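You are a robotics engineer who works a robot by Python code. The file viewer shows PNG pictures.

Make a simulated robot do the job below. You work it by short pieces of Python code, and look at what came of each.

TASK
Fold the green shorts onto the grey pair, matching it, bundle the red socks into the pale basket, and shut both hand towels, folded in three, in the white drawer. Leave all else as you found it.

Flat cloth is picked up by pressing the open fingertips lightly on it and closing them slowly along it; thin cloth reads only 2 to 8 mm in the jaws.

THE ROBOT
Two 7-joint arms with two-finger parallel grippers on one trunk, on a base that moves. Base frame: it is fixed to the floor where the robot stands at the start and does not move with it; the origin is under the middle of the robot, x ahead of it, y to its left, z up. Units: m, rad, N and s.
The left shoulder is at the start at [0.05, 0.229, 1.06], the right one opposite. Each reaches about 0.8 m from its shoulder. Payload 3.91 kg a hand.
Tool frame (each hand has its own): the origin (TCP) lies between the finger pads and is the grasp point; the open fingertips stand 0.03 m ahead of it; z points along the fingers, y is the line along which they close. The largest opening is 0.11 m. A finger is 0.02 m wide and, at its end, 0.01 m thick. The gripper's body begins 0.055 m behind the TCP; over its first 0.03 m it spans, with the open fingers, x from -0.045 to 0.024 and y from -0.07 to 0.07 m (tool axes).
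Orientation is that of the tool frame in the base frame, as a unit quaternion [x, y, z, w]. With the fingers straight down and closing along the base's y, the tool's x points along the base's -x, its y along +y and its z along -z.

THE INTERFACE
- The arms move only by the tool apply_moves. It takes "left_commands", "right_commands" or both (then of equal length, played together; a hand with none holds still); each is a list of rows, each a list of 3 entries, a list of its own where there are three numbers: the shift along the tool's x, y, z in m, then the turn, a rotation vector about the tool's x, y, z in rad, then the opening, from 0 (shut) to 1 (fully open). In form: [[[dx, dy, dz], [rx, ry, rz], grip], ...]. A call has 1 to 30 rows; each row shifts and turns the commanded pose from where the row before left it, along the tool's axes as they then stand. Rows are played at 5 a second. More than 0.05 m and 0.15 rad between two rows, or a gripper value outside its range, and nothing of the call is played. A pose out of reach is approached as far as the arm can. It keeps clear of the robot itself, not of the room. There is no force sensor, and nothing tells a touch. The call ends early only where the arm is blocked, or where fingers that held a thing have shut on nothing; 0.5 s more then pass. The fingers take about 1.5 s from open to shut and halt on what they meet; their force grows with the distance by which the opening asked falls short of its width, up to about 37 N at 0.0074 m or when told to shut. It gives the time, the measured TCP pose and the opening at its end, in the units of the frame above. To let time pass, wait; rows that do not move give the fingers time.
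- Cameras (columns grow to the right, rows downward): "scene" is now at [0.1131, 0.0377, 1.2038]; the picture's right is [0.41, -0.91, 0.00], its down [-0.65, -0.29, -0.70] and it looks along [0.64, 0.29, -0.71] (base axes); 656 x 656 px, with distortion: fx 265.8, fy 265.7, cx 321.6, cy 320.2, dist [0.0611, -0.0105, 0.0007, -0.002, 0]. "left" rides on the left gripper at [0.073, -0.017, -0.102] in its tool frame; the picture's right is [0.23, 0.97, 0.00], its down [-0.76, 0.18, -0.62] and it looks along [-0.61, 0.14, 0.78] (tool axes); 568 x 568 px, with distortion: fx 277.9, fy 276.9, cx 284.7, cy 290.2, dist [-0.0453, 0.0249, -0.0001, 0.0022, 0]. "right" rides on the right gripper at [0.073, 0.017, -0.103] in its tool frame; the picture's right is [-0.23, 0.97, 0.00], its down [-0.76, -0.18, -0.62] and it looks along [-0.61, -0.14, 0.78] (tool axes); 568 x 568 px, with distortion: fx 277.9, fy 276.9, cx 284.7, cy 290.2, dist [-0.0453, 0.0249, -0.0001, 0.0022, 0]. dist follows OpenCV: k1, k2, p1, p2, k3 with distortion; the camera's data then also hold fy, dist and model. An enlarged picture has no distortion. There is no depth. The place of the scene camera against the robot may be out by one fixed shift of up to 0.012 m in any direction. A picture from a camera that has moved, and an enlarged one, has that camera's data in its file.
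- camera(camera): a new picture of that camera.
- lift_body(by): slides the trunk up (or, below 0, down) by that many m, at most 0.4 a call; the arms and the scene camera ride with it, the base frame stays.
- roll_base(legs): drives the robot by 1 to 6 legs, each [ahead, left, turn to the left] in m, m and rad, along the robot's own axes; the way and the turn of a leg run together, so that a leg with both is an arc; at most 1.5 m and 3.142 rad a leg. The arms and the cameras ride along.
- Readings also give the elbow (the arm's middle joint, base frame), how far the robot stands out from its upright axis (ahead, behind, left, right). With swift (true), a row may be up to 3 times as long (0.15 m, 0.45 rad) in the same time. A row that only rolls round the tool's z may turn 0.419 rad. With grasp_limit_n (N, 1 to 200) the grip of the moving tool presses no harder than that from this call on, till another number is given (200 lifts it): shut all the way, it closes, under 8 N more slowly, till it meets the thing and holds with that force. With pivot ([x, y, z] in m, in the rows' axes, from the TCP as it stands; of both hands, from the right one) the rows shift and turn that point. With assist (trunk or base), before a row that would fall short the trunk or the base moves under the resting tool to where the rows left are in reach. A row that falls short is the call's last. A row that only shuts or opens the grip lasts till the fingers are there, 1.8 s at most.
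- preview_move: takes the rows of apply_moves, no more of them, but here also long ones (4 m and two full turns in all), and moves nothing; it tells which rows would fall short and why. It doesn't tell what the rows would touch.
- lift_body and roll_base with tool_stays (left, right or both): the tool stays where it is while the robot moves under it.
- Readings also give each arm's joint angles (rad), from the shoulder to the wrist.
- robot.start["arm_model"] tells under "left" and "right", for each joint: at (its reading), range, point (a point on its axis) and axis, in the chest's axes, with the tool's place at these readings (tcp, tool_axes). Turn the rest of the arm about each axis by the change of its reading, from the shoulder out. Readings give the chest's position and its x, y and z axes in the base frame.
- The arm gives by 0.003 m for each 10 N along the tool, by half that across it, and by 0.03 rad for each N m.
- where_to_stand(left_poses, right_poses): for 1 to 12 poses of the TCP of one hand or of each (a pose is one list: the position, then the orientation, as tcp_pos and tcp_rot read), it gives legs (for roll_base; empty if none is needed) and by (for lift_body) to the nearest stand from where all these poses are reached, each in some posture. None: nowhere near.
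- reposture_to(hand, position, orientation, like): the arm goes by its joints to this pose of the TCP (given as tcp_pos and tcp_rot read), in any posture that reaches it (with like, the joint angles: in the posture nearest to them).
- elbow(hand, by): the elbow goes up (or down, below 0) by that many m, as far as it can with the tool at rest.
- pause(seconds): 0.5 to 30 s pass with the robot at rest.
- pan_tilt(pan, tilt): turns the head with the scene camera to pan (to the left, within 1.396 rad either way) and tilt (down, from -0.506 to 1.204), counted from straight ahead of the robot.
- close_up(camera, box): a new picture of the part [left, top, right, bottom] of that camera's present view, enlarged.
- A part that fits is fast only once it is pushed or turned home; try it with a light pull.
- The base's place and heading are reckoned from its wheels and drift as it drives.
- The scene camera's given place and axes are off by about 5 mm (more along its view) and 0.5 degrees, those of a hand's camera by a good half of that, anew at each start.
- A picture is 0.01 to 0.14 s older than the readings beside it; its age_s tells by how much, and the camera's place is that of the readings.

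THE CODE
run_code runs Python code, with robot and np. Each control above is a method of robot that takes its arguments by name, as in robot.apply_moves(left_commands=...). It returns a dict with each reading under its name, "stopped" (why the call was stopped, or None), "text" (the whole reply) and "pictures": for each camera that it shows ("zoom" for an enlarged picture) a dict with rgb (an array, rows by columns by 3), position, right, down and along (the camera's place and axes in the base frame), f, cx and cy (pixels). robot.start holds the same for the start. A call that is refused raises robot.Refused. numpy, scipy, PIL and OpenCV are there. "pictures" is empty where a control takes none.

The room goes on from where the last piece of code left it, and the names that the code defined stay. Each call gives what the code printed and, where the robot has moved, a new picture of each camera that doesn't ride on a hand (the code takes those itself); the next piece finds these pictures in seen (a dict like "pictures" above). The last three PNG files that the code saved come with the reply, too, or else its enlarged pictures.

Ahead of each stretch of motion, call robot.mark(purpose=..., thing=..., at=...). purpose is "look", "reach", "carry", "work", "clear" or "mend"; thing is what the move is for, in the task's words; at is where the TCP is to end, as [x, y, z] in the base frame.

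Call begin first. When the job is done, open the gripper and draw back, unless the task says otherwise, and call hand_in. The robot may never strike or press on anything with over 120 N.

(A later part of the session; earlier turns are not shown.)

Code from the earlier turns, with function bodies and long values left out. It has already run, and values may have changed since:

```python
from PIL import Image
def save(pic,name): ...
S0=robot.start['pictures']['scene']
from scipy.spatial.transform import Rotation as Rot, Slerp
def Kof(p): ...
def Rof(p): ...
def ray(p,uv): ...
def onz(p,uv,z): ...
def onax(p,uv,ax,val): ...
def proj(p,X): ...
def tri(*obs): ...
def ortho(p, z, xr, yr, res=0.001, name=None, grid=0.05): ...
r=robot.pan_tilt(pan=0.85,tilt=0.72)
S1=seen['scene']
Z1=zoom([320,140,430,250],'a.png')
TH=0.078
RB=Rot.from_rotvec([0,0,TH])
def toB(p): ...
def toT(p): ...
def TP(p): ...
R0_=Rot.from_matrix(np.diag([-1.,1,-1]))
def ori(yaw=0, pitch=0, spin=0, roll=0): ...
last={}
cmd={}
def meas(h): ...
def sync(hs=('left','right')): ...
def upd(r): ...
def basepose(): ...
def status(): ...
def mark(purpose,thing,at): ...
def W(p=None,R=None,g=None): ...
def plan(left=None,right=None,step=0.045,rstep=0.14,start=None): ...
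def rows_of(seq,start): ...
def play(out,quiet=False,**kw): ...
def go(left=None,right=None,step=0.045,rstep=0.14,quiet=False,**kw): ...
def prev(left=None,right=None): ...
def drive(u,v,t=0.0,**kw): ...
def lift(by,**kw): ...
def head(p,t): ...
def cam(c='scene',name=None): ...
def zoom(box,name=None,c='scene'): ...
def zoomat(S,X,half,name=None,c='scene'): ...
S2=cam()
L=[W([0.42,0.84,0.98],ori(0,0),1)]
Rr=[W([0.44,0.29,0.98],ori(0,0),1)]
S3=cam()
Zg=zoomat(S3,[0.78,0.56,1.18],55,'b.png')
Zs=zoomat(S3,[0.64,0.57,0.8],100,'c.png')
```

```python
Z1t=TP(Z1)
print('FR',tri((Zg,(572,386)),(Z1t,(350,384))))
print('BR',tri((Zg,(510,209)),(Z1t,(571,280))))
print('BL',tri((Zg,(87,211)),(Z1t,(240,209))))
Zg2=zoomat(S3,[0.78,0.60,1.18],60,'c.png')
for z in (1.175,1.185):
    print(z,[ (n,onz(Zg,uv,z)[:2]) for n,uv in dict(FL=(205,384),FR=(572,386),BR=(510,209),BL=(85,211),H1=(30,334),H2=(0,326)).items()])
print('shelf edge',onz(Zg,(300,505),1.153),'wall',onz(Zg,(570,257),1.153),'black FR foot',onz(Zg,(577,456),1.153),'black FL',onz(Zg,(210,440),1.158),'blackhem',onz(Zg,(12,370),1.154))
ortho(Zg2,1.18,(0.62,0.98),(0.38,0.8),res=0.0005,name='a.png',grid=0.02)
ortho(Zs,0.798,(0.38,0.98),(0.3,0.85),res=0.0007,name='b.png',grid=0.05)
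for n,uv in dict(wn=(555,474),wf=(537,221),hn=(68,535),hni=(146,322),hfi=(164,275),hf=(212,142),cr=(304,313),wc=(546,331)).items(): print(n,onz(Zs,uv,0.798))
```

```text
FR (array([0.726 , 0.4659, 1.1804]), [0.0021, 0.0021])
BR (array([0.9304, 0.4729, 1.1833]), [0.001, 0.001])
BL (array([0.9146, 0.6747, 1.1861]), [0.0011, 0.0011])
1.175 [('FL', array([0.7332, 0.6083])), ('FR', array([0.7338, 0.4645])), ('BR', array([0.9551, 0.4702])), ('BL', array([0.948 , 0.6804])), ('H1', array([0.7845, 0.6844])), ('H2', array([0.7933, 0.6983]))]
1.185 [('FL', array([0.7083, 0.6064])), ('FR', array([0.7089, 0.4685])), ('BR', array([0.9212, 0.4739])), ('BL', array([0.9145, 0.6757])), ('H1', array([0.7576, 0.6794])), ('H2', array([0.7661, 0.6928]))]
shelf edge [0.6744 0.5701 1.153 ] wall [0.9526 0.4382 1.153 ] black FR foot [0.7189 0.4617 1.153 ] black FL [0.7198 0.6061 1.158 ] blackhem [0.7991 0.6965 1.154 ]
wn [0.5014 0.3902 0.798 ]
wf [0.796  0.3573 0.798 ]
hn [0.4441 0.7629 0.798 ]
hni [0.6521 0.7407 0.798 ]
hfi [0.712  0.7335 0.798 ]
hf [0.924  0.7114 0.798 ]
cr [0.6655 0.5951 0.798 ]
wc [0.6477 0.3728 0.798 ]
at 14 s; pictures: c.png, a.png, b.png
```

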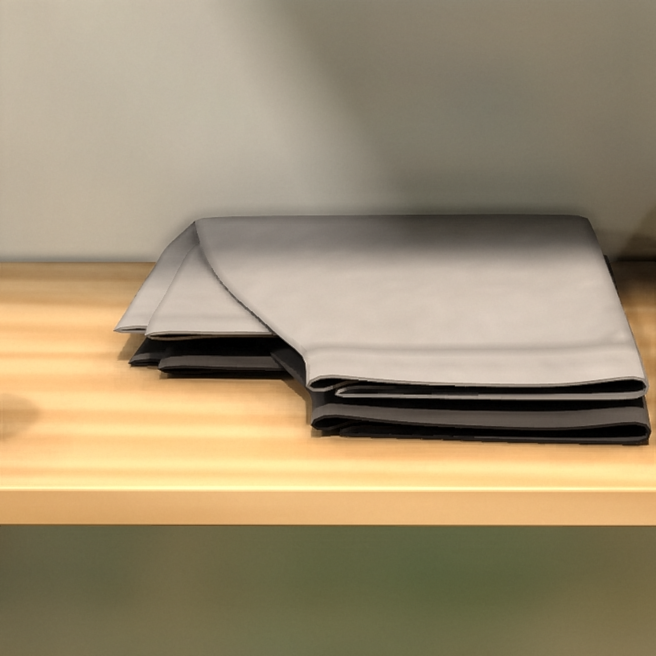

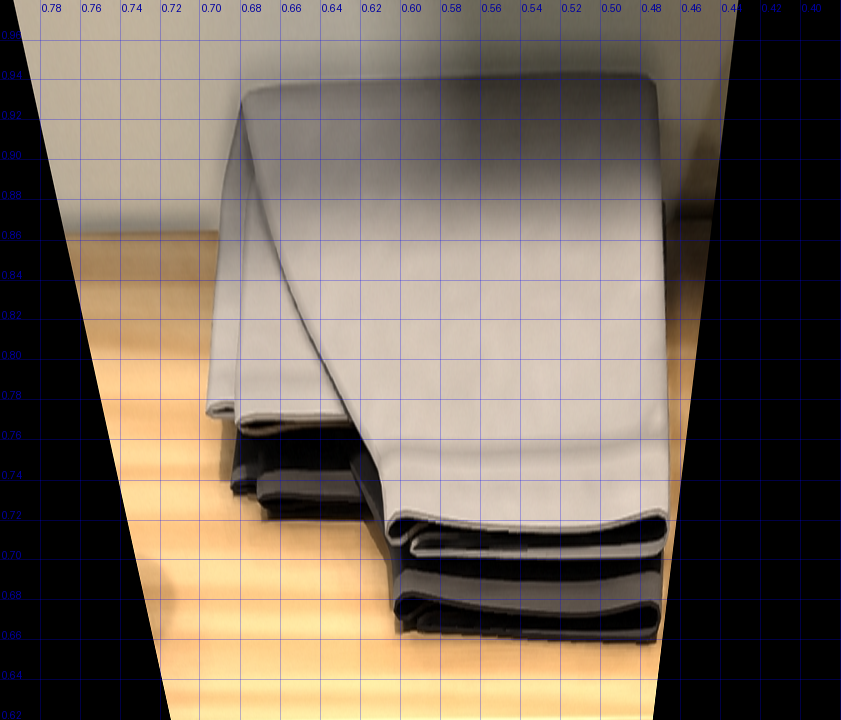

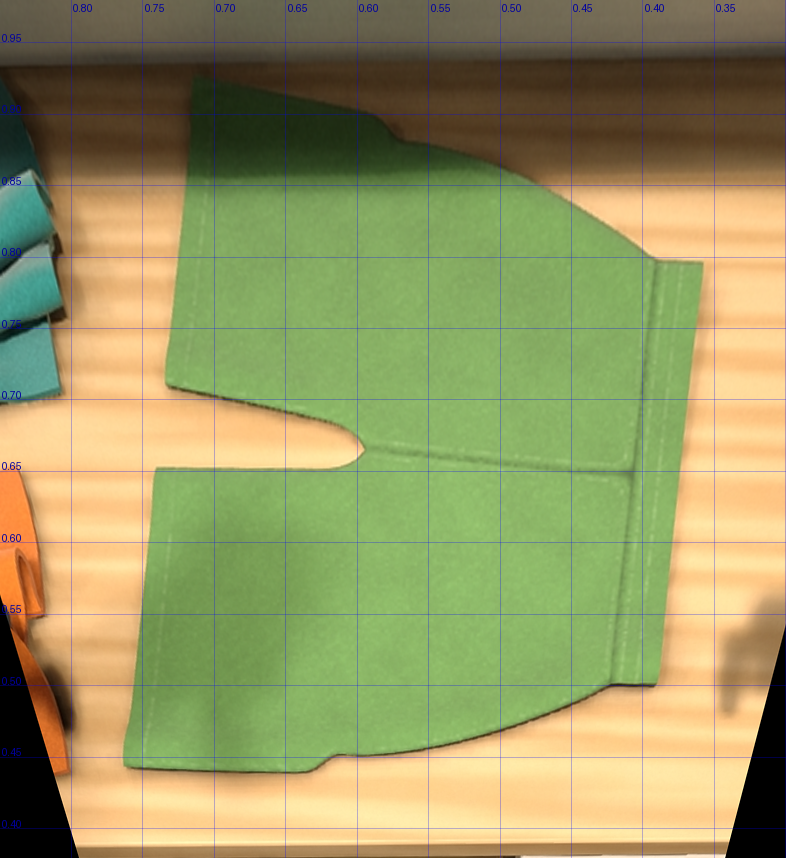

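```python
print(last['stands out'])
Zu=zoom([110,420,370,600],'a.png')
Zv=zoom([340,420,620,600],'b.png')
print('feet',onz(S3,(214,527),0),onz(S3,(472,531),0))
print('feet0',toT(onz(S0,(146,404),0)))
AM=robot.start['arm_model']
def fk(h,q):
    m=AM[h]; R=np.eye(3); t=np.zeros(3); pts=[]
    for i in range(7):
        p=np.array(m['point'][i]); a=np.array(m['axis'][i]); a/=np.linalg.norm(a)
        pts.append(R@p+t)
        Ri=Rot.from_rotvec(a*(q[i]-m['at'][i])).as_matrix()
        t=R@(p-Ri@p)+t; R=R@Ri
    return R@np.array(m['tcp'])+t, R@np.array(m['tool_axes']).T, np.array(pts)
for h in ('left','right'):
    p,R,pts=fk(h,last[h+'_joint angles']); C=np.array(last['chest axes']).T
    print(h,toT(C@p+last['chest position']),meas(h)[0])
def pose7(p,R): return [float(x) for x in toB(p)]+[float(x) for x in (RB*R).as_quat()]
for u in (0.85,0.9,0.95,1.0,1.05,1.1):
    print(u,robot.where_to_stand(left_poses=[pose7([u,0.60,1.39],ori(-15,85,-90))],right_poses=[pose7([u,0.49,1.39],ori(15,85,90))])['text'])
```

```text
[0.49, 0.3, 0.54, 0.54]
feet [0.4134 1.0182 0.    ] [ 0.4207 -0.0615  0.    ]
feet0 [0.4271 1.0238 0.    ]
left [0.4193 0.8397 0.9803] [0.4194 0.84   0.9803]
right [0.4391 0.2898 0.9798] [0.439  0.2897 0.9798]
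0.85 legs: [[0.15, 0.0, 0.0]]
by: 0.0
0.9 legs: [[0.225, 0.0, 0.0], [0.0, 0.0, -0.262]]
by: -0.1
0.95 legs: None
by: None
1.0 legs: None
by: None
1.05 legs: None
by: None
1.1 legs: None
by: None
at 14 s; pictures: scene, a.png, b.png
```

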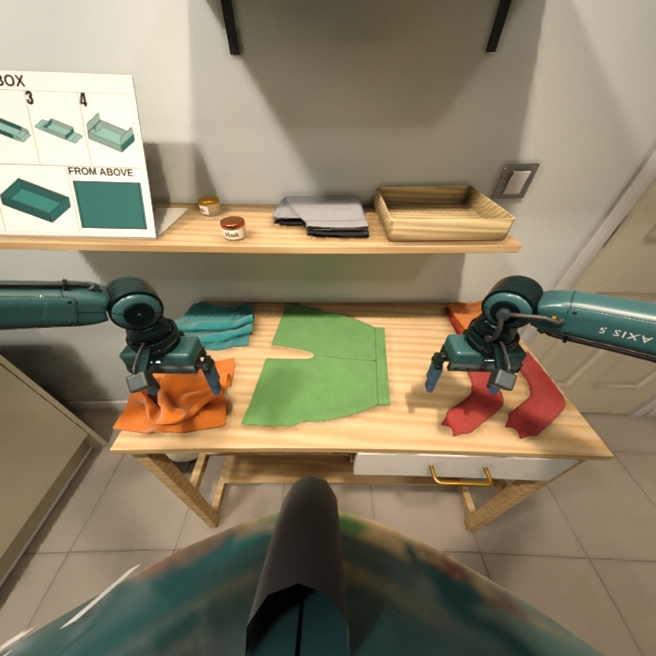

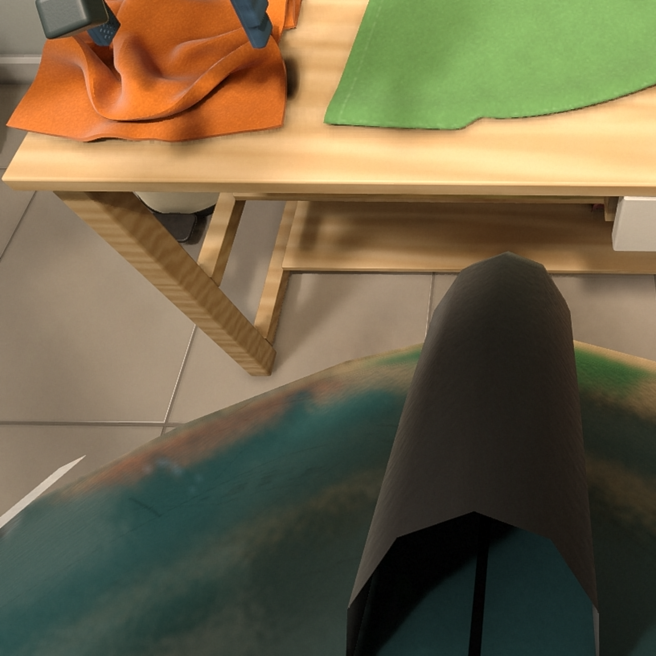

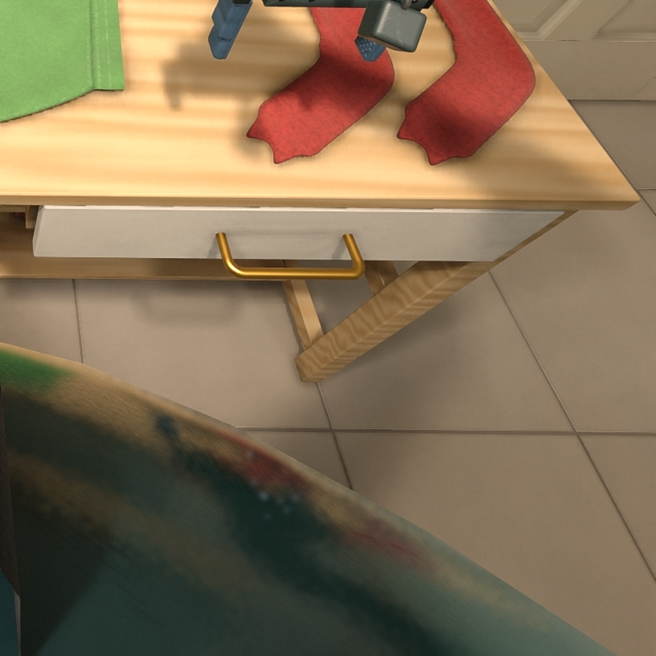

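```python
print('low board',onax(Zu,(285,270),1,1.0),onax(Zv,(285,280),1,-0.04))
print('tri',tri((Zu,(285,268)),(TP(S0),(163,372))))
print('handle',tri((Zv,(232,270)),(TP(S0),(245,376))),tri((Zv,(360,272)),(TP(S0),(301,392))))
for v in (-0.5,-0.8,-1.2):
    print(v,robot.where_to_stand(right_poses=[pose7([0.3,v,1.1],ori(0,0,0))])['text'])
for u in (0.80,0.83,0.86,0.89,0.92,0.95):
    print(u,robot.where_to_stand(right_poses=[pose7([u,0.33,0.83],ori(0,0,0))])['text'].replace('\n',' '),'|',robot.where_to_stand(left_poses=[pose7([u,0.78,0.83],ori(0,0,0))])['text'].replace('\n',' '))
```

```text
low board [0.5497 1.     0.0689] [ 0.5593 -0.04    0.0677]
tri (array([0.5472, 0.9889, 0.105 ]), [0.0056, 0.0056])
handle (array([0.361 , 0.293 , 0.7063]), [0.0009, 0.0009]) (array([0.3646, 0.165 , 0.7038]), [0.0031, 0.0031])
-0.5 legs: [[0.075, -0.375, 0.0]]
by: 0.0
-0.8 legs: [[0.075, -0.675, 0.0]]
by: 0.0
-1.2 legs: [[0.225, -1.05, 0.0]]
by: 0.0
0.8 legs: [[0.15, 0.0, 0.0], [0.0, 0.0, 1.047]] by: -0.1 | legs: [[0.225, 0.0, 0.0], [0.0, 0.0, -0.262]] by: -0.2
0.83 legs: [[0.15, -0.075, 0.0], [0.0, 0.0, 1.047]] by: -0.1 | legs: [[0.225, 0.0, 0.0], [0.0, 0.0, -0.262]] by: -0.2
0.86 legs: [[0.15, -0.075, 0.0], [0.0, 0.0, 1.047]] by: -0.2 | legs: [[0.15, 0.075, 0.0], [0.0, 0.0, -1.047]] by: -0.2
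0.89 legs: [[0.15, -0.075, 0.0], [0.0, 0.0, 1.047]] by: -0.2 | legs: [[0.225, 0.15, 0.0], [0.0, 0.0, -1.571]] by: -0.4
0.92 legs: [[0.15, -0.075, 0.0], [0.0, 0.0, 1.047]] by: -0.2 | legs: [[0.225, 0.15, 0.0], [0.0, 0.0, -1.571]] by: -0.4
0.95 legs: [[0.15, -0.225, 0.0], [0.0, 0.0, 1.571]] by: -0.3 | legs: [[0.225, 0.15, 0.0], [0.0, 0.0, -1.571]] by: -0.4
at 14 s; pictures: scene
```

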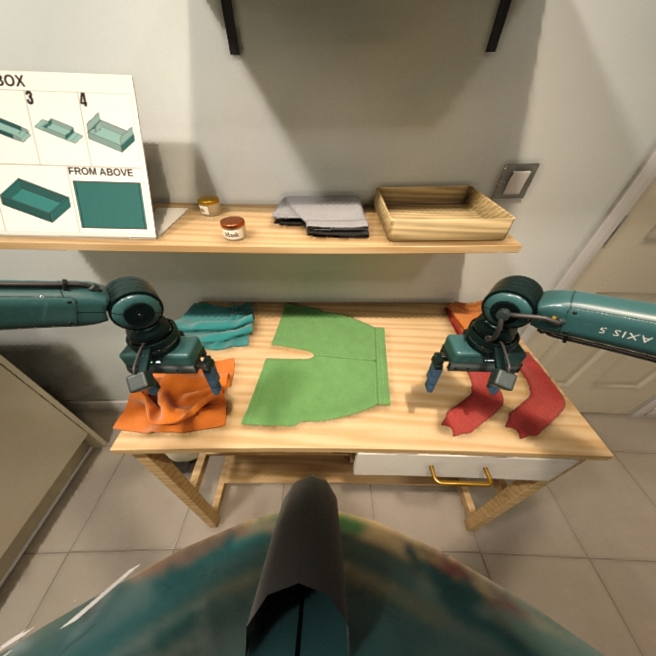

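```python
mark('look','room above the grey pair',meas('right')[0])
head(0.0,0.35)
S4=cam()
print('bracket feet',onax(S3,(235,53),0,0.945),onax(S3,(492,50),0,0.945))
S1t=TP(S1)
print(onax(S1t,(353,58),0,0.945),onax(S1t,(354,4),0,0.945))
```

```text
bracket feet [0.945  0.7611 1.458 ] [0.945  0.217  1.4598]
[0.945  0.7604 1.462 ] [0.945  0.7672 1.5582]
at 15 s; pictures: scene
```

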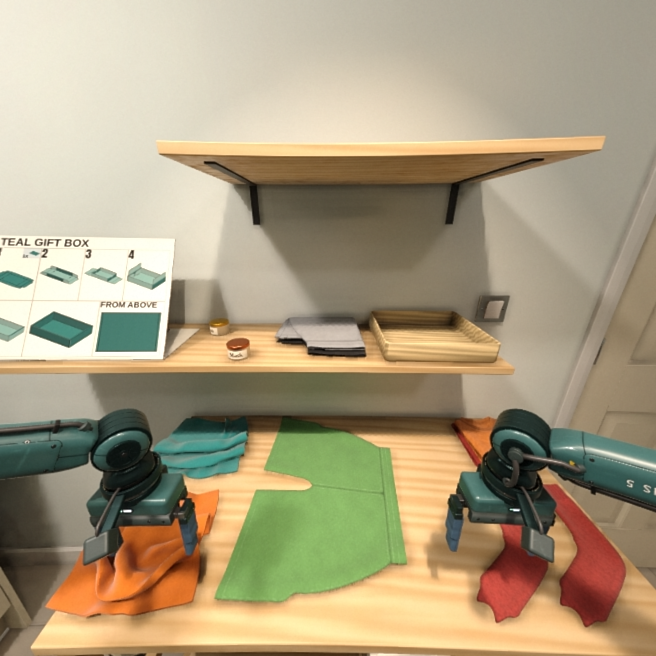

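```python
b=onax(S4,(350,184),0,0.95); print('back',b)
zs=b[2]
print('front',onz(S4,(350,155),zs),onz(S4,(159,154),zs),onz(S4,(603,149),zs),onz(S4,(237,184),zs))
print('jar',onz(S4,(238,361),1.153),onz(S4,(219,335),1.153),'card',onz(S4,(163,359),1.153))
print('basket',[onz(S4,uv,1.205) for uv in [(384,331),(499,343),(457,313),(371,312)]])
Zt=zoomat(S4,[0.53,0.95,0.81],105,'a.png')
Zt2=zoomat(S4,[0.8,0.95,0.81],60,'b.png')
```

```text
back [0.95   0.4982 1.5575]
front [0.6181 0.5258 1.5575] [0.6268 0.8264 1.5575] [0.6252 0.1461 1.5575] [0.9617 0.8096 1.5575]
jar [0.6902 0.7688 1.153 ] [0.8445 0.8718 1.153 ] card [0.7    0.9475 1.153 ]
basket [array([0.7554, 0.4155, 1.205 ]), array([0.6907, 0.1752, 1.205 ]), array([0.9023, 0.1699, 1.205 ]), array([0.908, 0.424, 1.205])]
at 15 s; pictures: a.png, b.png
```

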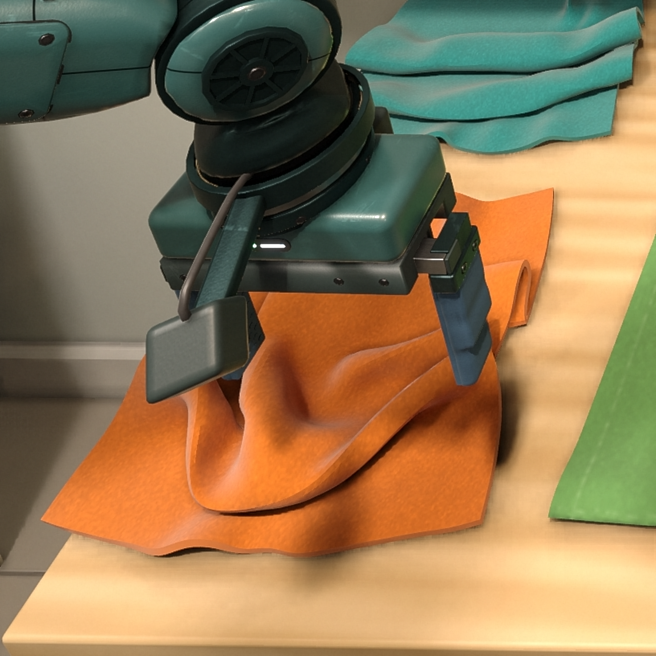

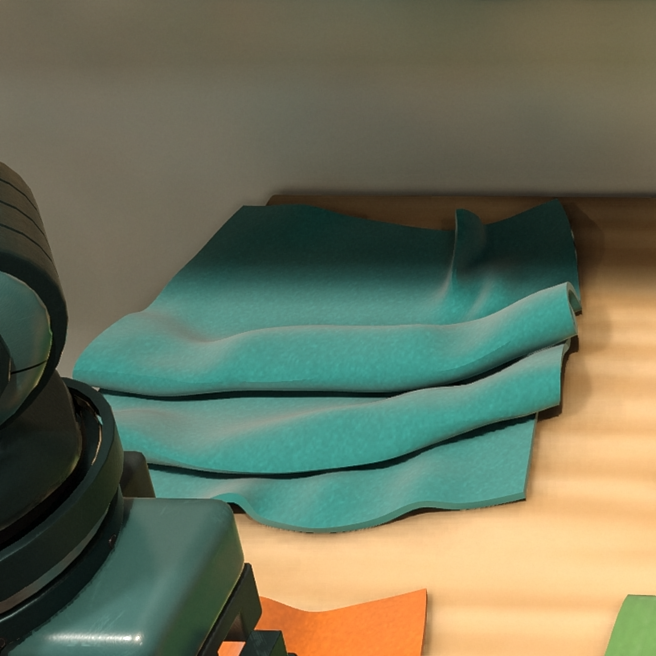

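```python
ZT=0.795
def G(w): return w/0.11
RL=ori(-3,2,90); RR=ori(-6,2,90)
L=[W([0.4635,0.735,0.865],RL,G(0.065))]; Rr=[W([0.5215,0.408,0.865],RR,G(0.065))]
prev(L,Rr)
mark('reach','green shorts, near edge',[0.5215,0.408,0.825])
head(0.0,0.8)
go(L,Rr)
S=cam(); HL=cam('left','a.png'); HR=cam('right','b.png')
Z=zoomat(S,[0.55,0.57,0.8],120,'c.png')
```

```text
every row is in reach
left p [0.4625 0.7341 0.8656] err [-0.001  -0.0009  0.0006] rot err 0.005 open 0.0651 elbow [0.3154 0.9313 1.2341] q [ 1.48  0.51 -2.15  1.52  1.47 -0.92 -0.57]
right p [0.521  0.4077 0.8649] err [-0.0005 -0.0003 -0.0001] rot err 0.006 open 0.0651 elbow [0.3105 0.2114 1.154 ] q [ 1.15  0.48 -1.59  1.24 -1.9   1.23 -0.61]
base [-0.0034  0.5561  0.02  ] chest z 1.2716 t 19.0
at 19 s; pictures: scene, a.png, b.png, c.png
```

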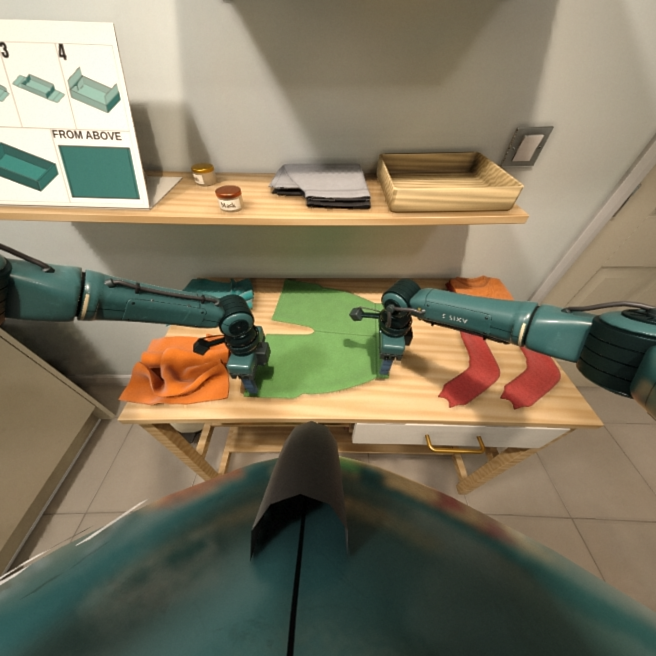

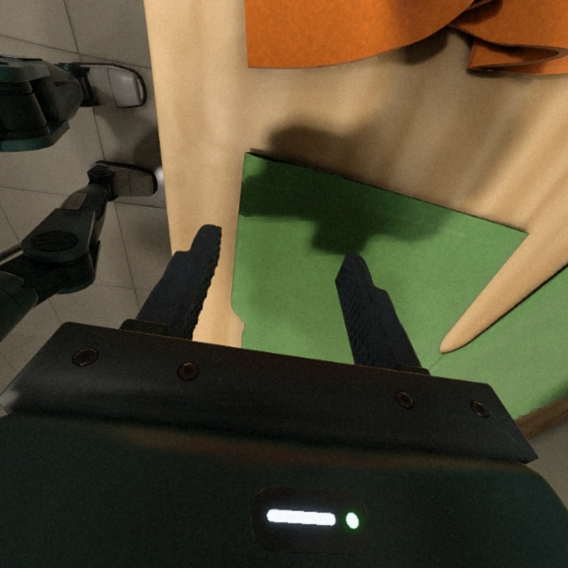

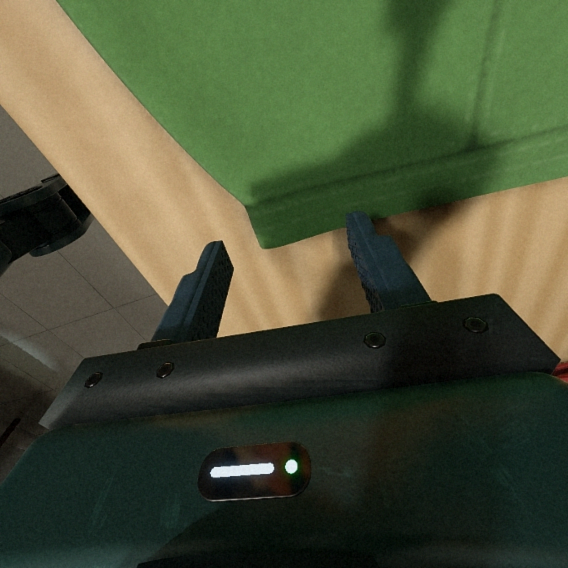

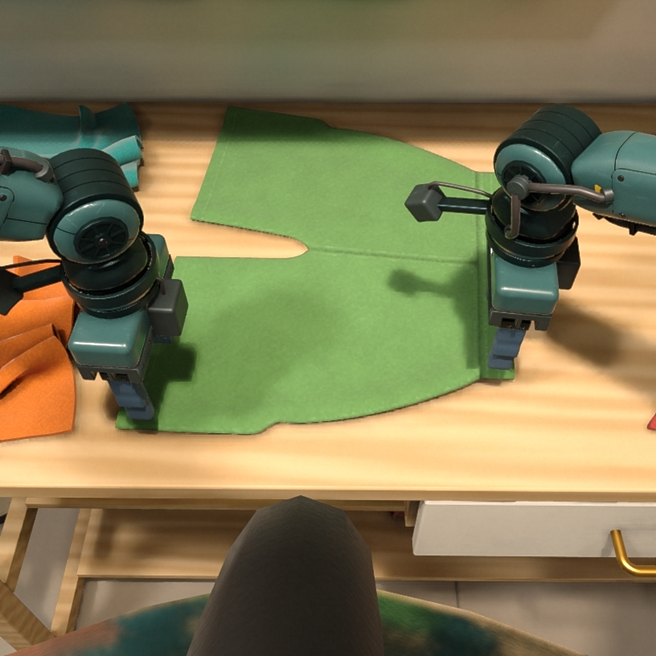

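```python
for z in (0.795,0.80):
    print(z,'hn',onz(HL,(246,151),z),'hni',onz(HL,(528,233),z),'crotch',onz(HL,(442,352),z),'wn',onz(HR,(264,249),z),'band',onz(HR,(246,204),z),'seam',onz(HR,(474,149),z))
print(tri((HL,(246,151)),(Zs,(68,535))),tri((HL,(528,233)),(Zs,(146,322))),tri((HL,(442,352)),(Zs,(304,313))))
print(tri((HR,(264,249)),(Zs,(555,474))),tri((HR,(474,149)),(Zs,(508,329))))
print('toes',onz(HL,(146,88),0.03),onz(HL,(158,180),0.03))
print('knee',tri((HL,(48,250)),(HR,(50,235))))
print(last['stands out'])
```

```text
0.795 hn [0.4354 0.7695 0.795 ] hni [0.6381 0.7495 0.795 ] crotch [0.6473 0.6153 0.795 ] wn [0.5029 0.3901 0.795 ] band [0.5044 0.4244 0.795 ] seam [0.6419 0.4095 0.795 ]
0.8 hn [0.4357 0.7707 0.8   ] hni [0.6324 0.7512 0.8   ] crotch [0.6414 0.6209 0.8   ] wn [0.5041 0.3927 0.8   ] band [0.5055 0.426  0.8   ] seam [0.639  0.4115 0.8   ]
(array([0.4394, 0.7663, 0.7991]), [0.0055, 0.0055]) (array([0.6632, 0.7441, 0.7783]), [0.0045, 0.0045]) (array([0.6742, 0.5947, 0.7795]), [0.0058, 0.0058])
(array([0.503 , 0.3897, 0.795 ]), [0.0004, 0.0004]) (array([0.6339, 0.4137, 0.813 ]), [0.0032, 0.0032])
toes [0.1084 0.7121 0.03  ] [0.1159 0.4637 0.03  ]
knee (array([-0.0386,  0.3836,  0.381 ]), [0.0002, 0.0002])
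[0.58, 0.3, 0.44, 0.42]
at 19 s; pictures: none, as the robot has not moved
```

```python
def touch(hs,zmin,dz=0.002,thr=0.0014,verbose=True):
    """step down till the hand lags its aim by thr"""
    act=set(hs)
    while act:
        kw={h:[W(cmd[h][0]-[0,0,dz])] for h in act}
        go(**kw,quiet=True)
        for h in list(act):
            e=meas(h)[0][2]-cmd[h][0][2]
            if verbose: print(h,'%.4f %.4f'%(cmd[h][0][2],e),end=' | ')
            if e>thr or cmd[h][0][2]<=zmin: act.discard(h)
        if verbose: print()
go([W([0.458,0.739,0.831])],[W([0.5215,0.408,0.831])],step=0.02)
touch(['left','right'],0.808,dz=0.003)
status()
HL=cam('left','a.png'); HR=cam('right','b.png')
```

```text
left p [0.4578 0.7389 0.831 ] err [-0.0002 -0.0001  0.    ] rot err 0.002 open 0.0651 elbow [0.3141 0.9265 1.2119] q [ 1.4   0.49 -2.16  1.45  1.44 -0.87 -0.58]
right p [0.5206 0.4081 0.8306] err [-0.0009  0.0001 -0.0004] rot err 0.004 open 0.0651 elbow [0.3074 0.224  1.1381] q [ 1.09  0.44 -1.6   1.15 -1.92  1.17 -0.65]
base [-0.0034  0.5561  0.02  ] chest z 1.2716 t 19.8
left 0.8280 -0.0003 | right 0.8280 0.0001 | 
left 0.8250 -0.0001 | right 0.8250 0.0000 | 
left 0.8220 0.0005 | right 0.8220 0.0003 | 
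left 0.8190 0.0007 | right 0.8190 0.0002 | 
left 0.8160 0.0002 | right 0.8160 -0.0002 | 
left 0.8130 0.0006 | right 0.8130 0.0005 | 
left 0.8100 0.0026 | right 0.8100 0.0027 | 
left p [0.4579 0.7388 0.8126] err [-0.0001 -0.0002  0.0026] rot err 0.002 open 0.0648 elbow [0.3155 0.9182 1.2019] q [ 1.37  0.46 -2.19  1.4   1.44 -0.83 -0.59]
right p [0.5212 0.4083 0.8127] err [-0.0003  0.0003  0.0027] rot err 0.005 open 0.0648 elbow [0.3069 0.2327 1.1291] q [ 1.07  0.4  -1.61  1.08 -1.92  1.13 -0.68]
base [-0.0034  0.556   0.02  ] chest z 1.2714 t 23.4
at 23 s; pictures: scene, a.png, b.png
```

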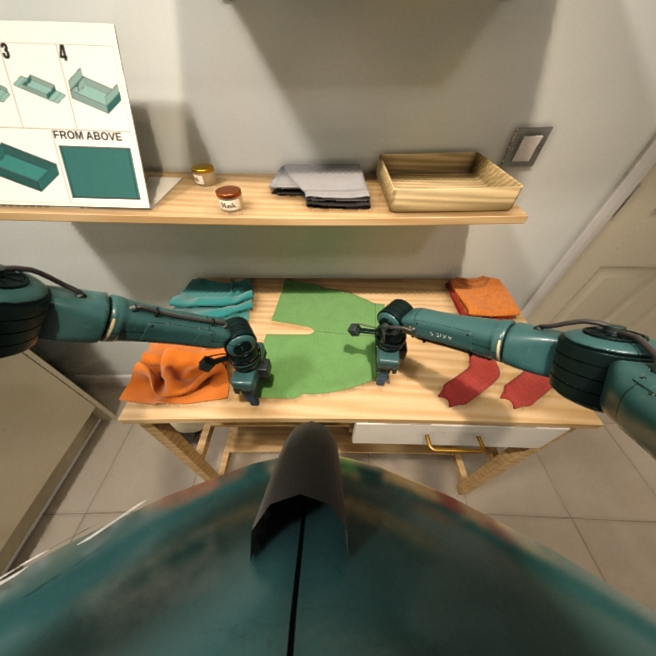

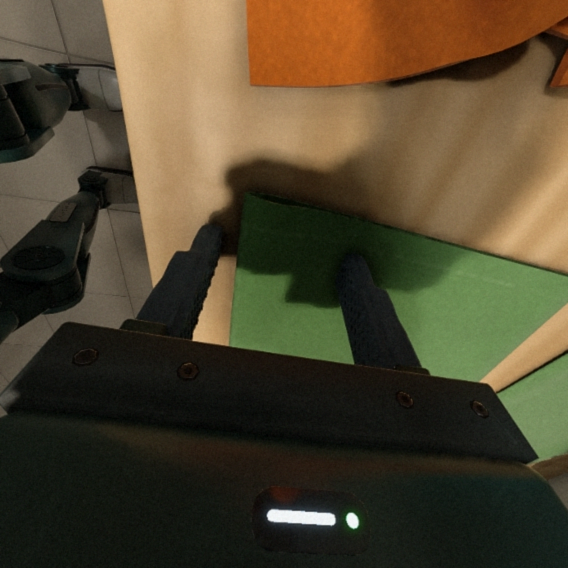

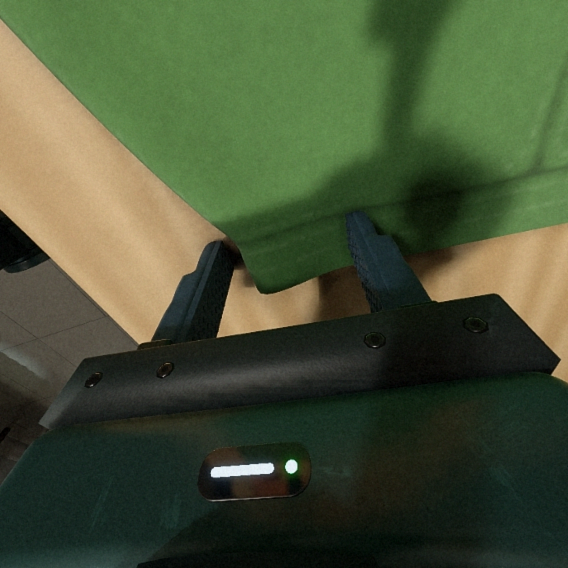

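```python
Sc=cam(); Zc1=zoomat(Sc,[0.458,0.739,0.80],40,None); Zc2=zoomat(Sc,[0.5215,0.408,0.80],40,None)
calib=[(Zc1,meas('left'),last['left_opening']),(Zc2,meas('right'),last['right_opening'])]
def grip(hs,g,n=8,dz=0.0,quiet=False):
    gs=g if isinstance(g,dict) else {h:g for h in hs}
    out={h:[(cmd[h][0]+np.array([0,0,dz*min(1,(i+1)/2)]),cmd[h][1],cmd[h][2]+(gs[h]-cmd[h][2])*min(1,(i+1)/n)) for i in range(n+1)] for h in hs}
    play(out,quiet=quiet)
mark('work','green shorts, pinch the near edge',cmd['right'][0])
grip(['left','right'],0.0,n=8,dz=0.0008)
HL=cam('left'); HR=cam('right')
def pair(ims,name):
    h=max(i.shape[0] for i in ims)
    Image.fromarray(np.hstack([np.pad(i,((0,h-i.shape[0]),(0,0),(0,0))) for i in ims])).save(name)
def gam(p,g=0.6): return (255*(p['rgb']/255.)**g).astype(np.uint8)
pair([gam(HL),gam(HR)],'a.png')
pair([Zc1['rgb'],Zc2['rgb']],'b.png')
S=cam(); Z=zoomat(S,[0.55,0.57,0.8],110,'c.png')
```

```text
left p [0.4582 0.7375 0.8134] err [ 0.0002 -0.0015  0.0026] rot err 0.005 open 0.0045 elbow [0.3153 0.9174 1.2022] q [ 1.37  0.46 -2.18  1.4   1.44 -0.83 -0.58]
right p [0.5223 0.4083 0.8147] err [0.0008 0.0003 0.0039] rot err 0.006 open 0.0084 elbow [0.3069 0.2317 1.1302] q [ 1.07  0.4  -1.61  1.08 -1.92  1.13 -0.69]
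base [-0.0034  0.556   0.02  ] chest z 1.2712 t 32.0
at 32 s; pictures: scene, a.png, b.png, c.png
```

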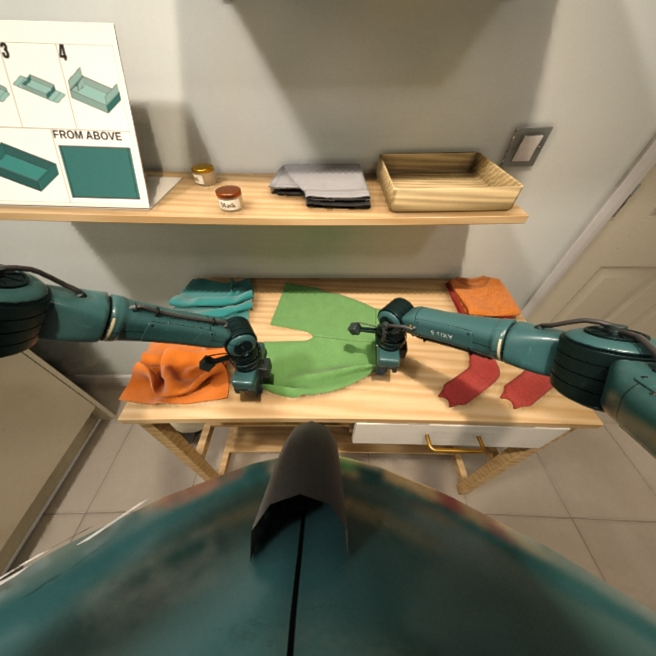

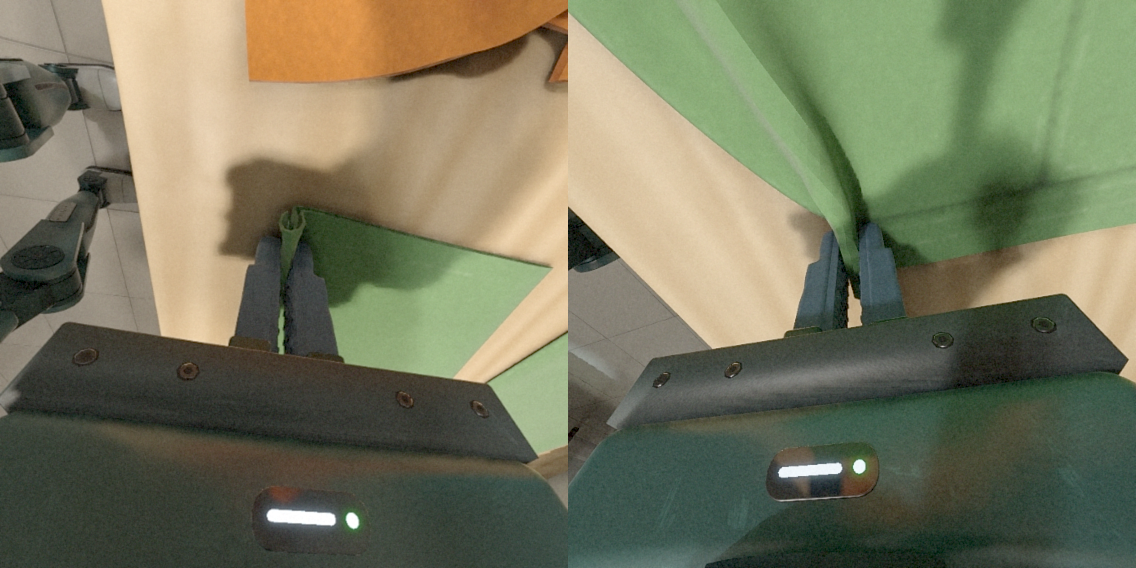

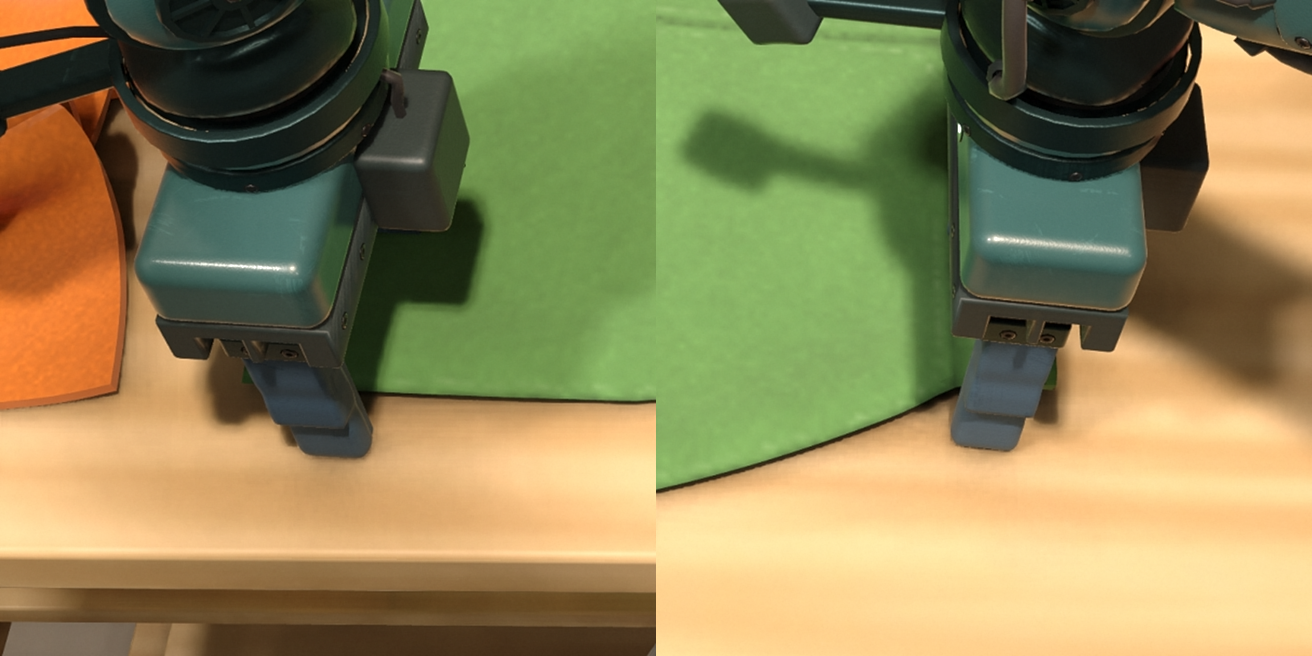

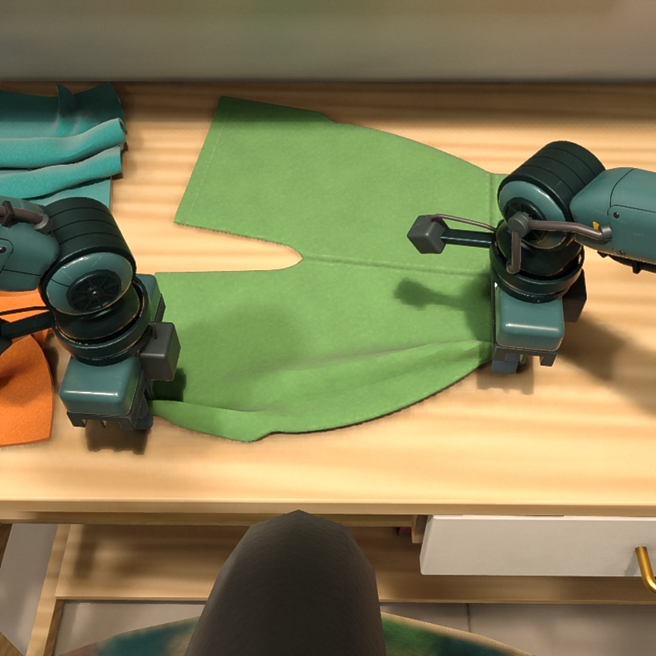

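```python
for (Zc,(p,R),o),uv in zip(calib,[(335,456),(331,449)]):
    for s in (1,-1):
        X=p+R.apply([0,s*(o/2+0.01),0.03])
        if X[0]<p[0]:
            v=ray(Zc,uv); d=X-Zc['position']; print('true',X,'seen at that z',onz(Zc,uv,X[2]),'perp',d-v*(d@v),'at .795',onz(Zc,uv,0.795))
```

```text
true [0.4166 0.7409 0.7811] seen at that z [0.4283 0.7343 0.7811] perp [-0.0102  0.0074 -0.003 ] at .795 [0.4214 0.7305 0.795 ]
true [0.4802 0.4126 0.781 ] seen at that z [0.4892 0.4111 0.781 ] perp [-0.0066  0.0006 -0.004 ] at .795 [0.481  0.4144 0.795 ]
at 32 s; pictures: none, as the robot has not moved
```

```python
CAMOFF=np.array([-0.002,0.003,-0.011]); ZT=0.783; ZC=0.8127
def cam(c='scene',name=None):
    p=TP(robot.camera(camera=c)['pictures'][c])
    if c=='scene': p['position']=p['position']+CAMOFF
    if name: save(p,name)
    return p
def zoom(box,name=None,c='scene'):
    z=TP(robot.close_up(camera=c,box=[int(b) for b in box])['pictures']['zoom'])
    if c=='scene': z['position']=z['position']+CAMOFF
    if name: save(z,name)
    return z
L=[W([0.450,0.738,ZC+0.022],ori(-2,4,90)),W([0.336,0.722,ZC+0.07],ori(5,8,90))]
Rr=[W([0.517,0.408,ZC+0.015],ori(-5,4,90)),W([0.45,0.410,ZC+0.04],ori(3,8,90))]
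prev(L,Rr)
mark('work','green shorts, draw them nearer',[0.45,0.41,ZC+0.04])
go(L,Rr,step=[0.012,0.018])
S=cam(); Z=zoomat(S,[0.55,0.57,0.8],110,'a.png')
ortho(Z,ZT+0.003,(0.3,0.95),(0.28,0.88),res=0.0008,name='b.png',grid=0.05)
```

```text
every row is in reach
left p [0.3356 0.7213 0.8832] err [-0.0004 -0.0007  0.0005] rot err 0.008 open 0.0045 elbow [0.2859 0.9757 1.226 ] q [ 1.44  0.68 -2.16  2.09  0.93 -1.07  0.14]
right p [0.4492 0.4098 0.8533] err [-0.0008 -0.0002  0.0006] rot err 0.005 open 0.0075 elbow [0.2838 0.1664 1.1541] q [ 1.11  0.64 -1.7   1.64 -2.12  1.15 -0.46]
base [-0.0034  0.556   0.02  ] chest z 1.2709 t 34.4
at 35 s; pictures: scene, a.png, b.png
```

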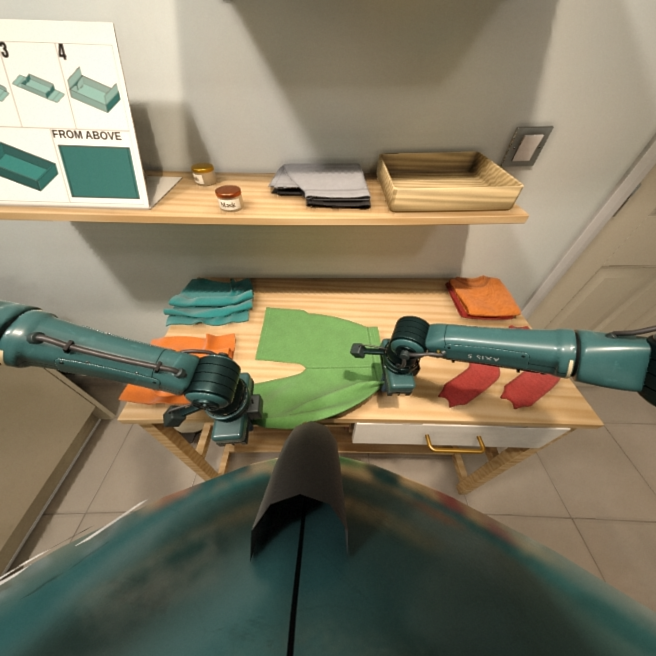

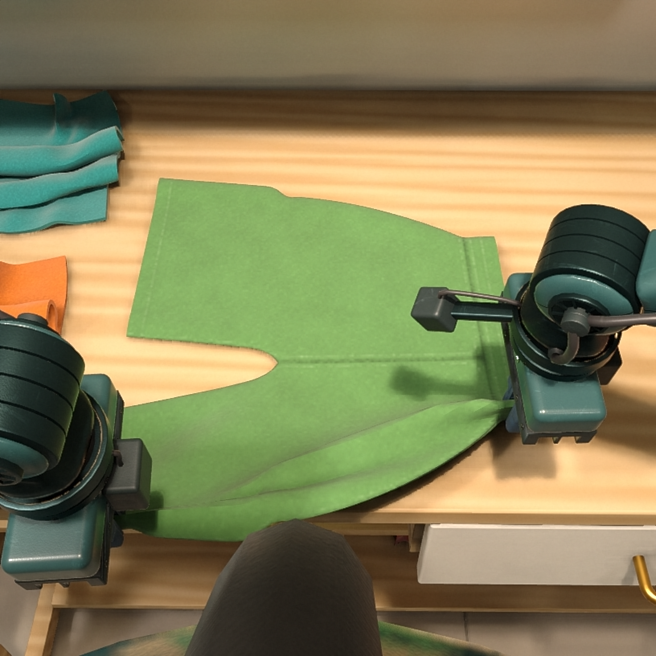

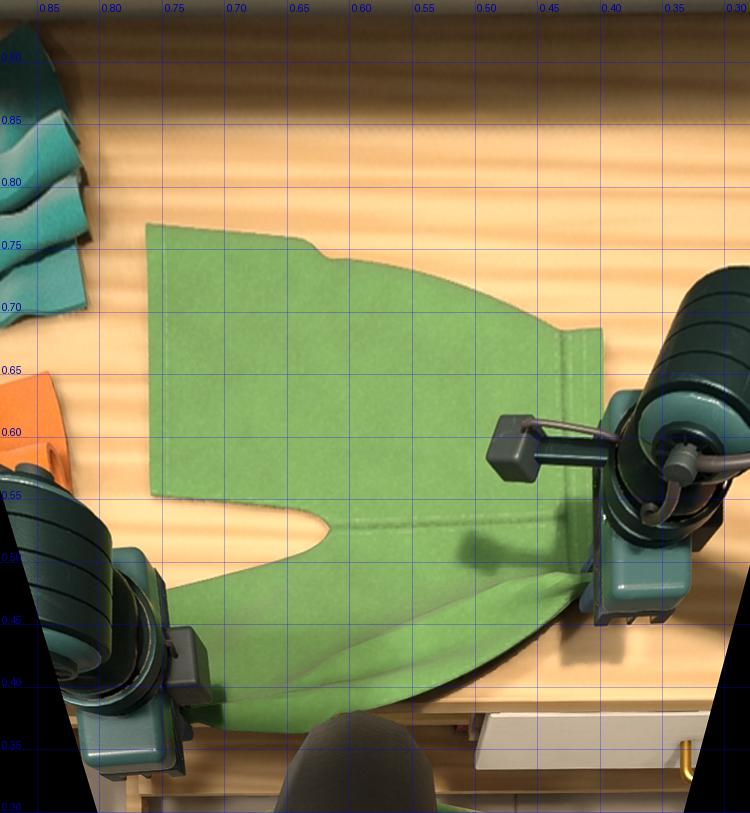

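```python
L=[W([0.43,0.725,ZC+0.14],ori(2,10,90)),W([0.52,0.728,ZC+0.172],ori(0,12,90))]
Rr=[W([0.495,0.412,ZC+0.072],ori(2,8,90)),W([0.54,0.414,ZC+0.088],ori(1,6,90))]
prev(L,Rr)
mark('work','green shorts, fold leg over leg',[0.635,0.417,ZC+0.015])
go(L,Rr,step=0.022)
keep=dict(cmd)
drive(0.15,0.47,0.0,tool_stays='both')
lift(-0.13,tool_stays='both')
status(); print(last['stands out'])
S=cam(); Z=zoomat(S,[0.6,0.57,0.8],130,'a.png')
```

```text
every row is in reach
left p [0.5195 0.7271 0.9852] err [-0.0005 -0.0009  0.0005] rot err 0.001 open 0.0045 elbow [0.3088 0.9468 1.284 ] q [ 1.65  0.57 -2.    1.6   1.43 -1.07 -0.5 ]
right p [0.5391 0.4145 0.9008] err [-0.0009  0.0005  0.0001] rot err 0.006 open 0.0075 elbow [0.3162 0.2079 1.175 ] q [ 1.22  0.49 -1.61  1.3  -1.9   1.23 -0.7 ]
base [-0.0034  0.556   0.02  ] chest z 1.2721 t 37.4
left p [0.5217 0.7257 0.9854] err [0. 0. 0.] rot err 0.000 open 0.0045 elbow [0.3245 0.9806 1.1991] q [ 2.07  1.18 -2.01  2.31  1.53 -1.37 -0.46]
right p [0.5413 0.4119 0.9019] err [0. 0. 0.] rot err 0.000 open 0.0075 elbow [0.4755 0.1145 1.0849] q [ 1.37  0.49 -1.52  1.98 -1.86  1.59 -0.1 ]
base [ 0.15    0.4717 -0.004 ] chest z 1.1418 t 44.3
[0.44, 0.3, 0.57, 0.41]
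at 45 s; pictures: scene, a.png
```

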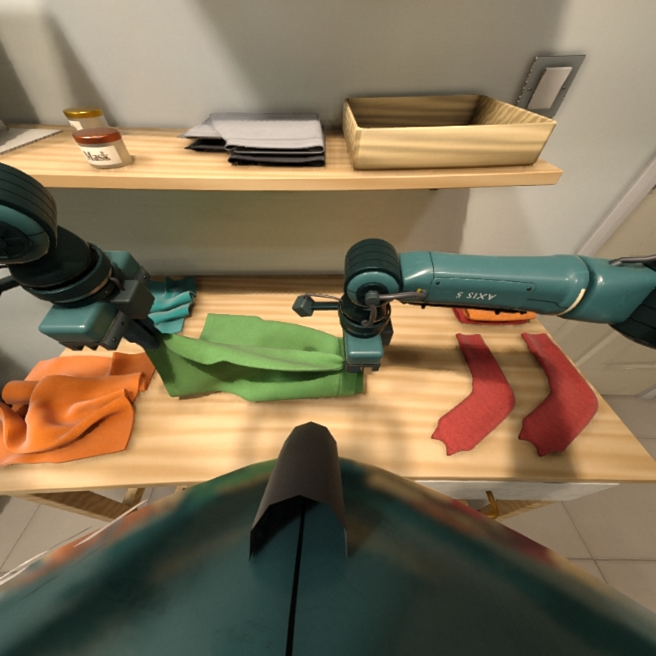

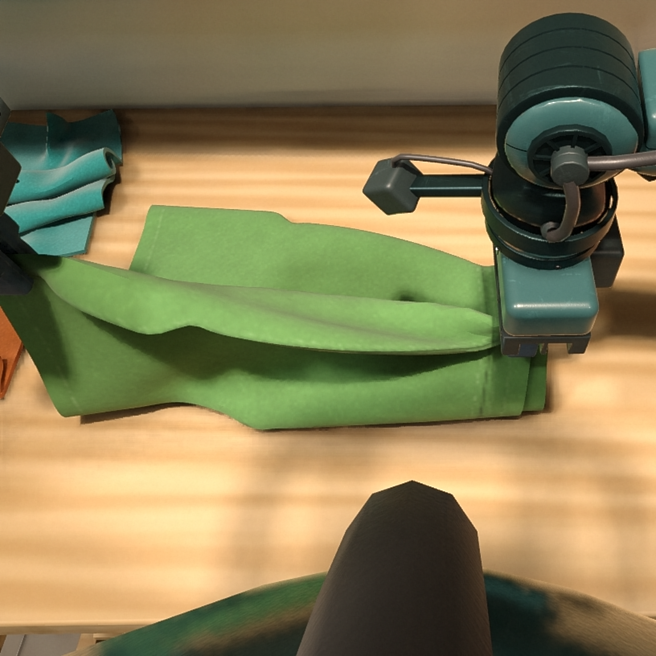

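```python
print('hf',onz(Z,(151,205),ZT+0.003),'notch',onz(Z,(289,222),ZT+0.003),'band',onz(Z,(483,266),ZT+0.003))
print('shelf under edge',onax(S,(320,189),0,0.675),onz(S,(320,172),1.142), onax(S,(320,172),0,0.675))
print('table edge',onz(S,(560,480),ZT),onz(S,(100,491),ZT),'back',onz(S,(260,277),ZT))
HL=cam('left'); HR=cam('right'); pair([gam(HL),gam(HR)],'a.png')
def arm_pts(h,q=None):
    p,R,pts=fk(h,last[h+'_joint angles'] if q is None else q); C=np.array(last['chest axes']).T
    return toT(pts@C.T+last['chest position'])
def boxdist(P,lo,hi): return np.linalg.norm(np.maximum(0,np.maximum(lo-P,P-hi)),axis=-1)
SH=(np.array([0.672,0.13,1.122]),np.array([0.96,1.6,1.143])); SH2=(np.array([0.615,0.13,1.544]),np.array([0.96,0.84,1.57]))
def worst(h,p,R,boxes=(SH,SH2),chest=None):
    C=np.array(last['chest axes']).T
    sh=toT(C@np.array([0.05,0.229 if h=='left' else -0.229,0])+last['chest position']) if chest is None else np.array(chest)+[0.05,0.229 if h=='left' else -0.229,0]
    w=p-R.apply([0,0,0.19]); d=np.linalg.norm(w-sh); a,b=0.3106,0.3007
    if d>0.608: return round(d,3),None
    t=(a*a-b*b+d*d)/(2*d); r=np.sqrt(max(a*a-t*t,0)); e=(w-sh)/d; up=np.array([0,0,1.])-e*e[2]; up/=np.linalg.norm(up)
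    E=sh+e*t+up*r; P=np.vstack([np.linspace(E,w,20)])
    return round(d,3),[round(float(boxdist(P,*B).min()-0.05),3) for B in boxes]
for p,pt in (([0.60,0.73,ZC+0.11],14),([0.66,0.733,ZC+0.06],8),([0.70,0.735,ZC+0.03],0),([0.718,0.735,ZC+0.02],-8),([0.718,0.735,ZC+0.02],0),([0.718,0.735,ZC+0.05],0)):
    print(p,pt,worst('left',np.array(p),ori(0,pt,90)))
for p,pt in (([0.60,0.417,ZC+0.05],0),([0.635,0.417,ZC+0.02],-15),([0.635,0.417,ZC+0.02],-25)):
    print(p,pt,worst('right',np.array(p),ori(0,pt,90)))
```

```text
hf [0.7684 0.7661 0.786 ] notch [0.7434 0.6219 0.786 ] band [0.6849 0.4318 0.786 ]
shelf under edge [0.675  0.4746 1.1269] [0.6971 0.4744 1.142 ] [0.675  0.4744 1.1488]
table edge [0.3921 0.0975 0.783 ] [0.3819 0.8133 0.783 ] back [0.9287 0.6579 0.783 ]
[0.6, 0.73, 0.9227] 14 (np.float64(0.356), [0.069, 0.218])
[0.66, 0.733, 0.8727] 8 (np.float64(0.441), [0.016, 0.231])
[0.7, 0.735, 0.8427] 0 (np.float64(0.512), [-0.008, 0.269])
[0.718, 0.735, 0.8327] -8 (np.float64(0.558), [-0.012, 0.309])
[0.718, 0.735, 0.8327] 0 (np.float64(0.532), [-0.008, 0.287])
[0.718, 0.735, 0.8627] 0 (np.float64(0.526), [-0.028, 0.269])
[0.6, 0.417, 0.8627] 0 (np.float64(0.447), [0.048, 0.248])
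[0.635, 0.417, 0.8327] -15 (np.float64(0.531), [0.016, 0.297])
[0.635, 0.417, 0.8327] -25 (np.float64(0.562), [0.014, 0.327])
at 45 s; pictures: a.png
```

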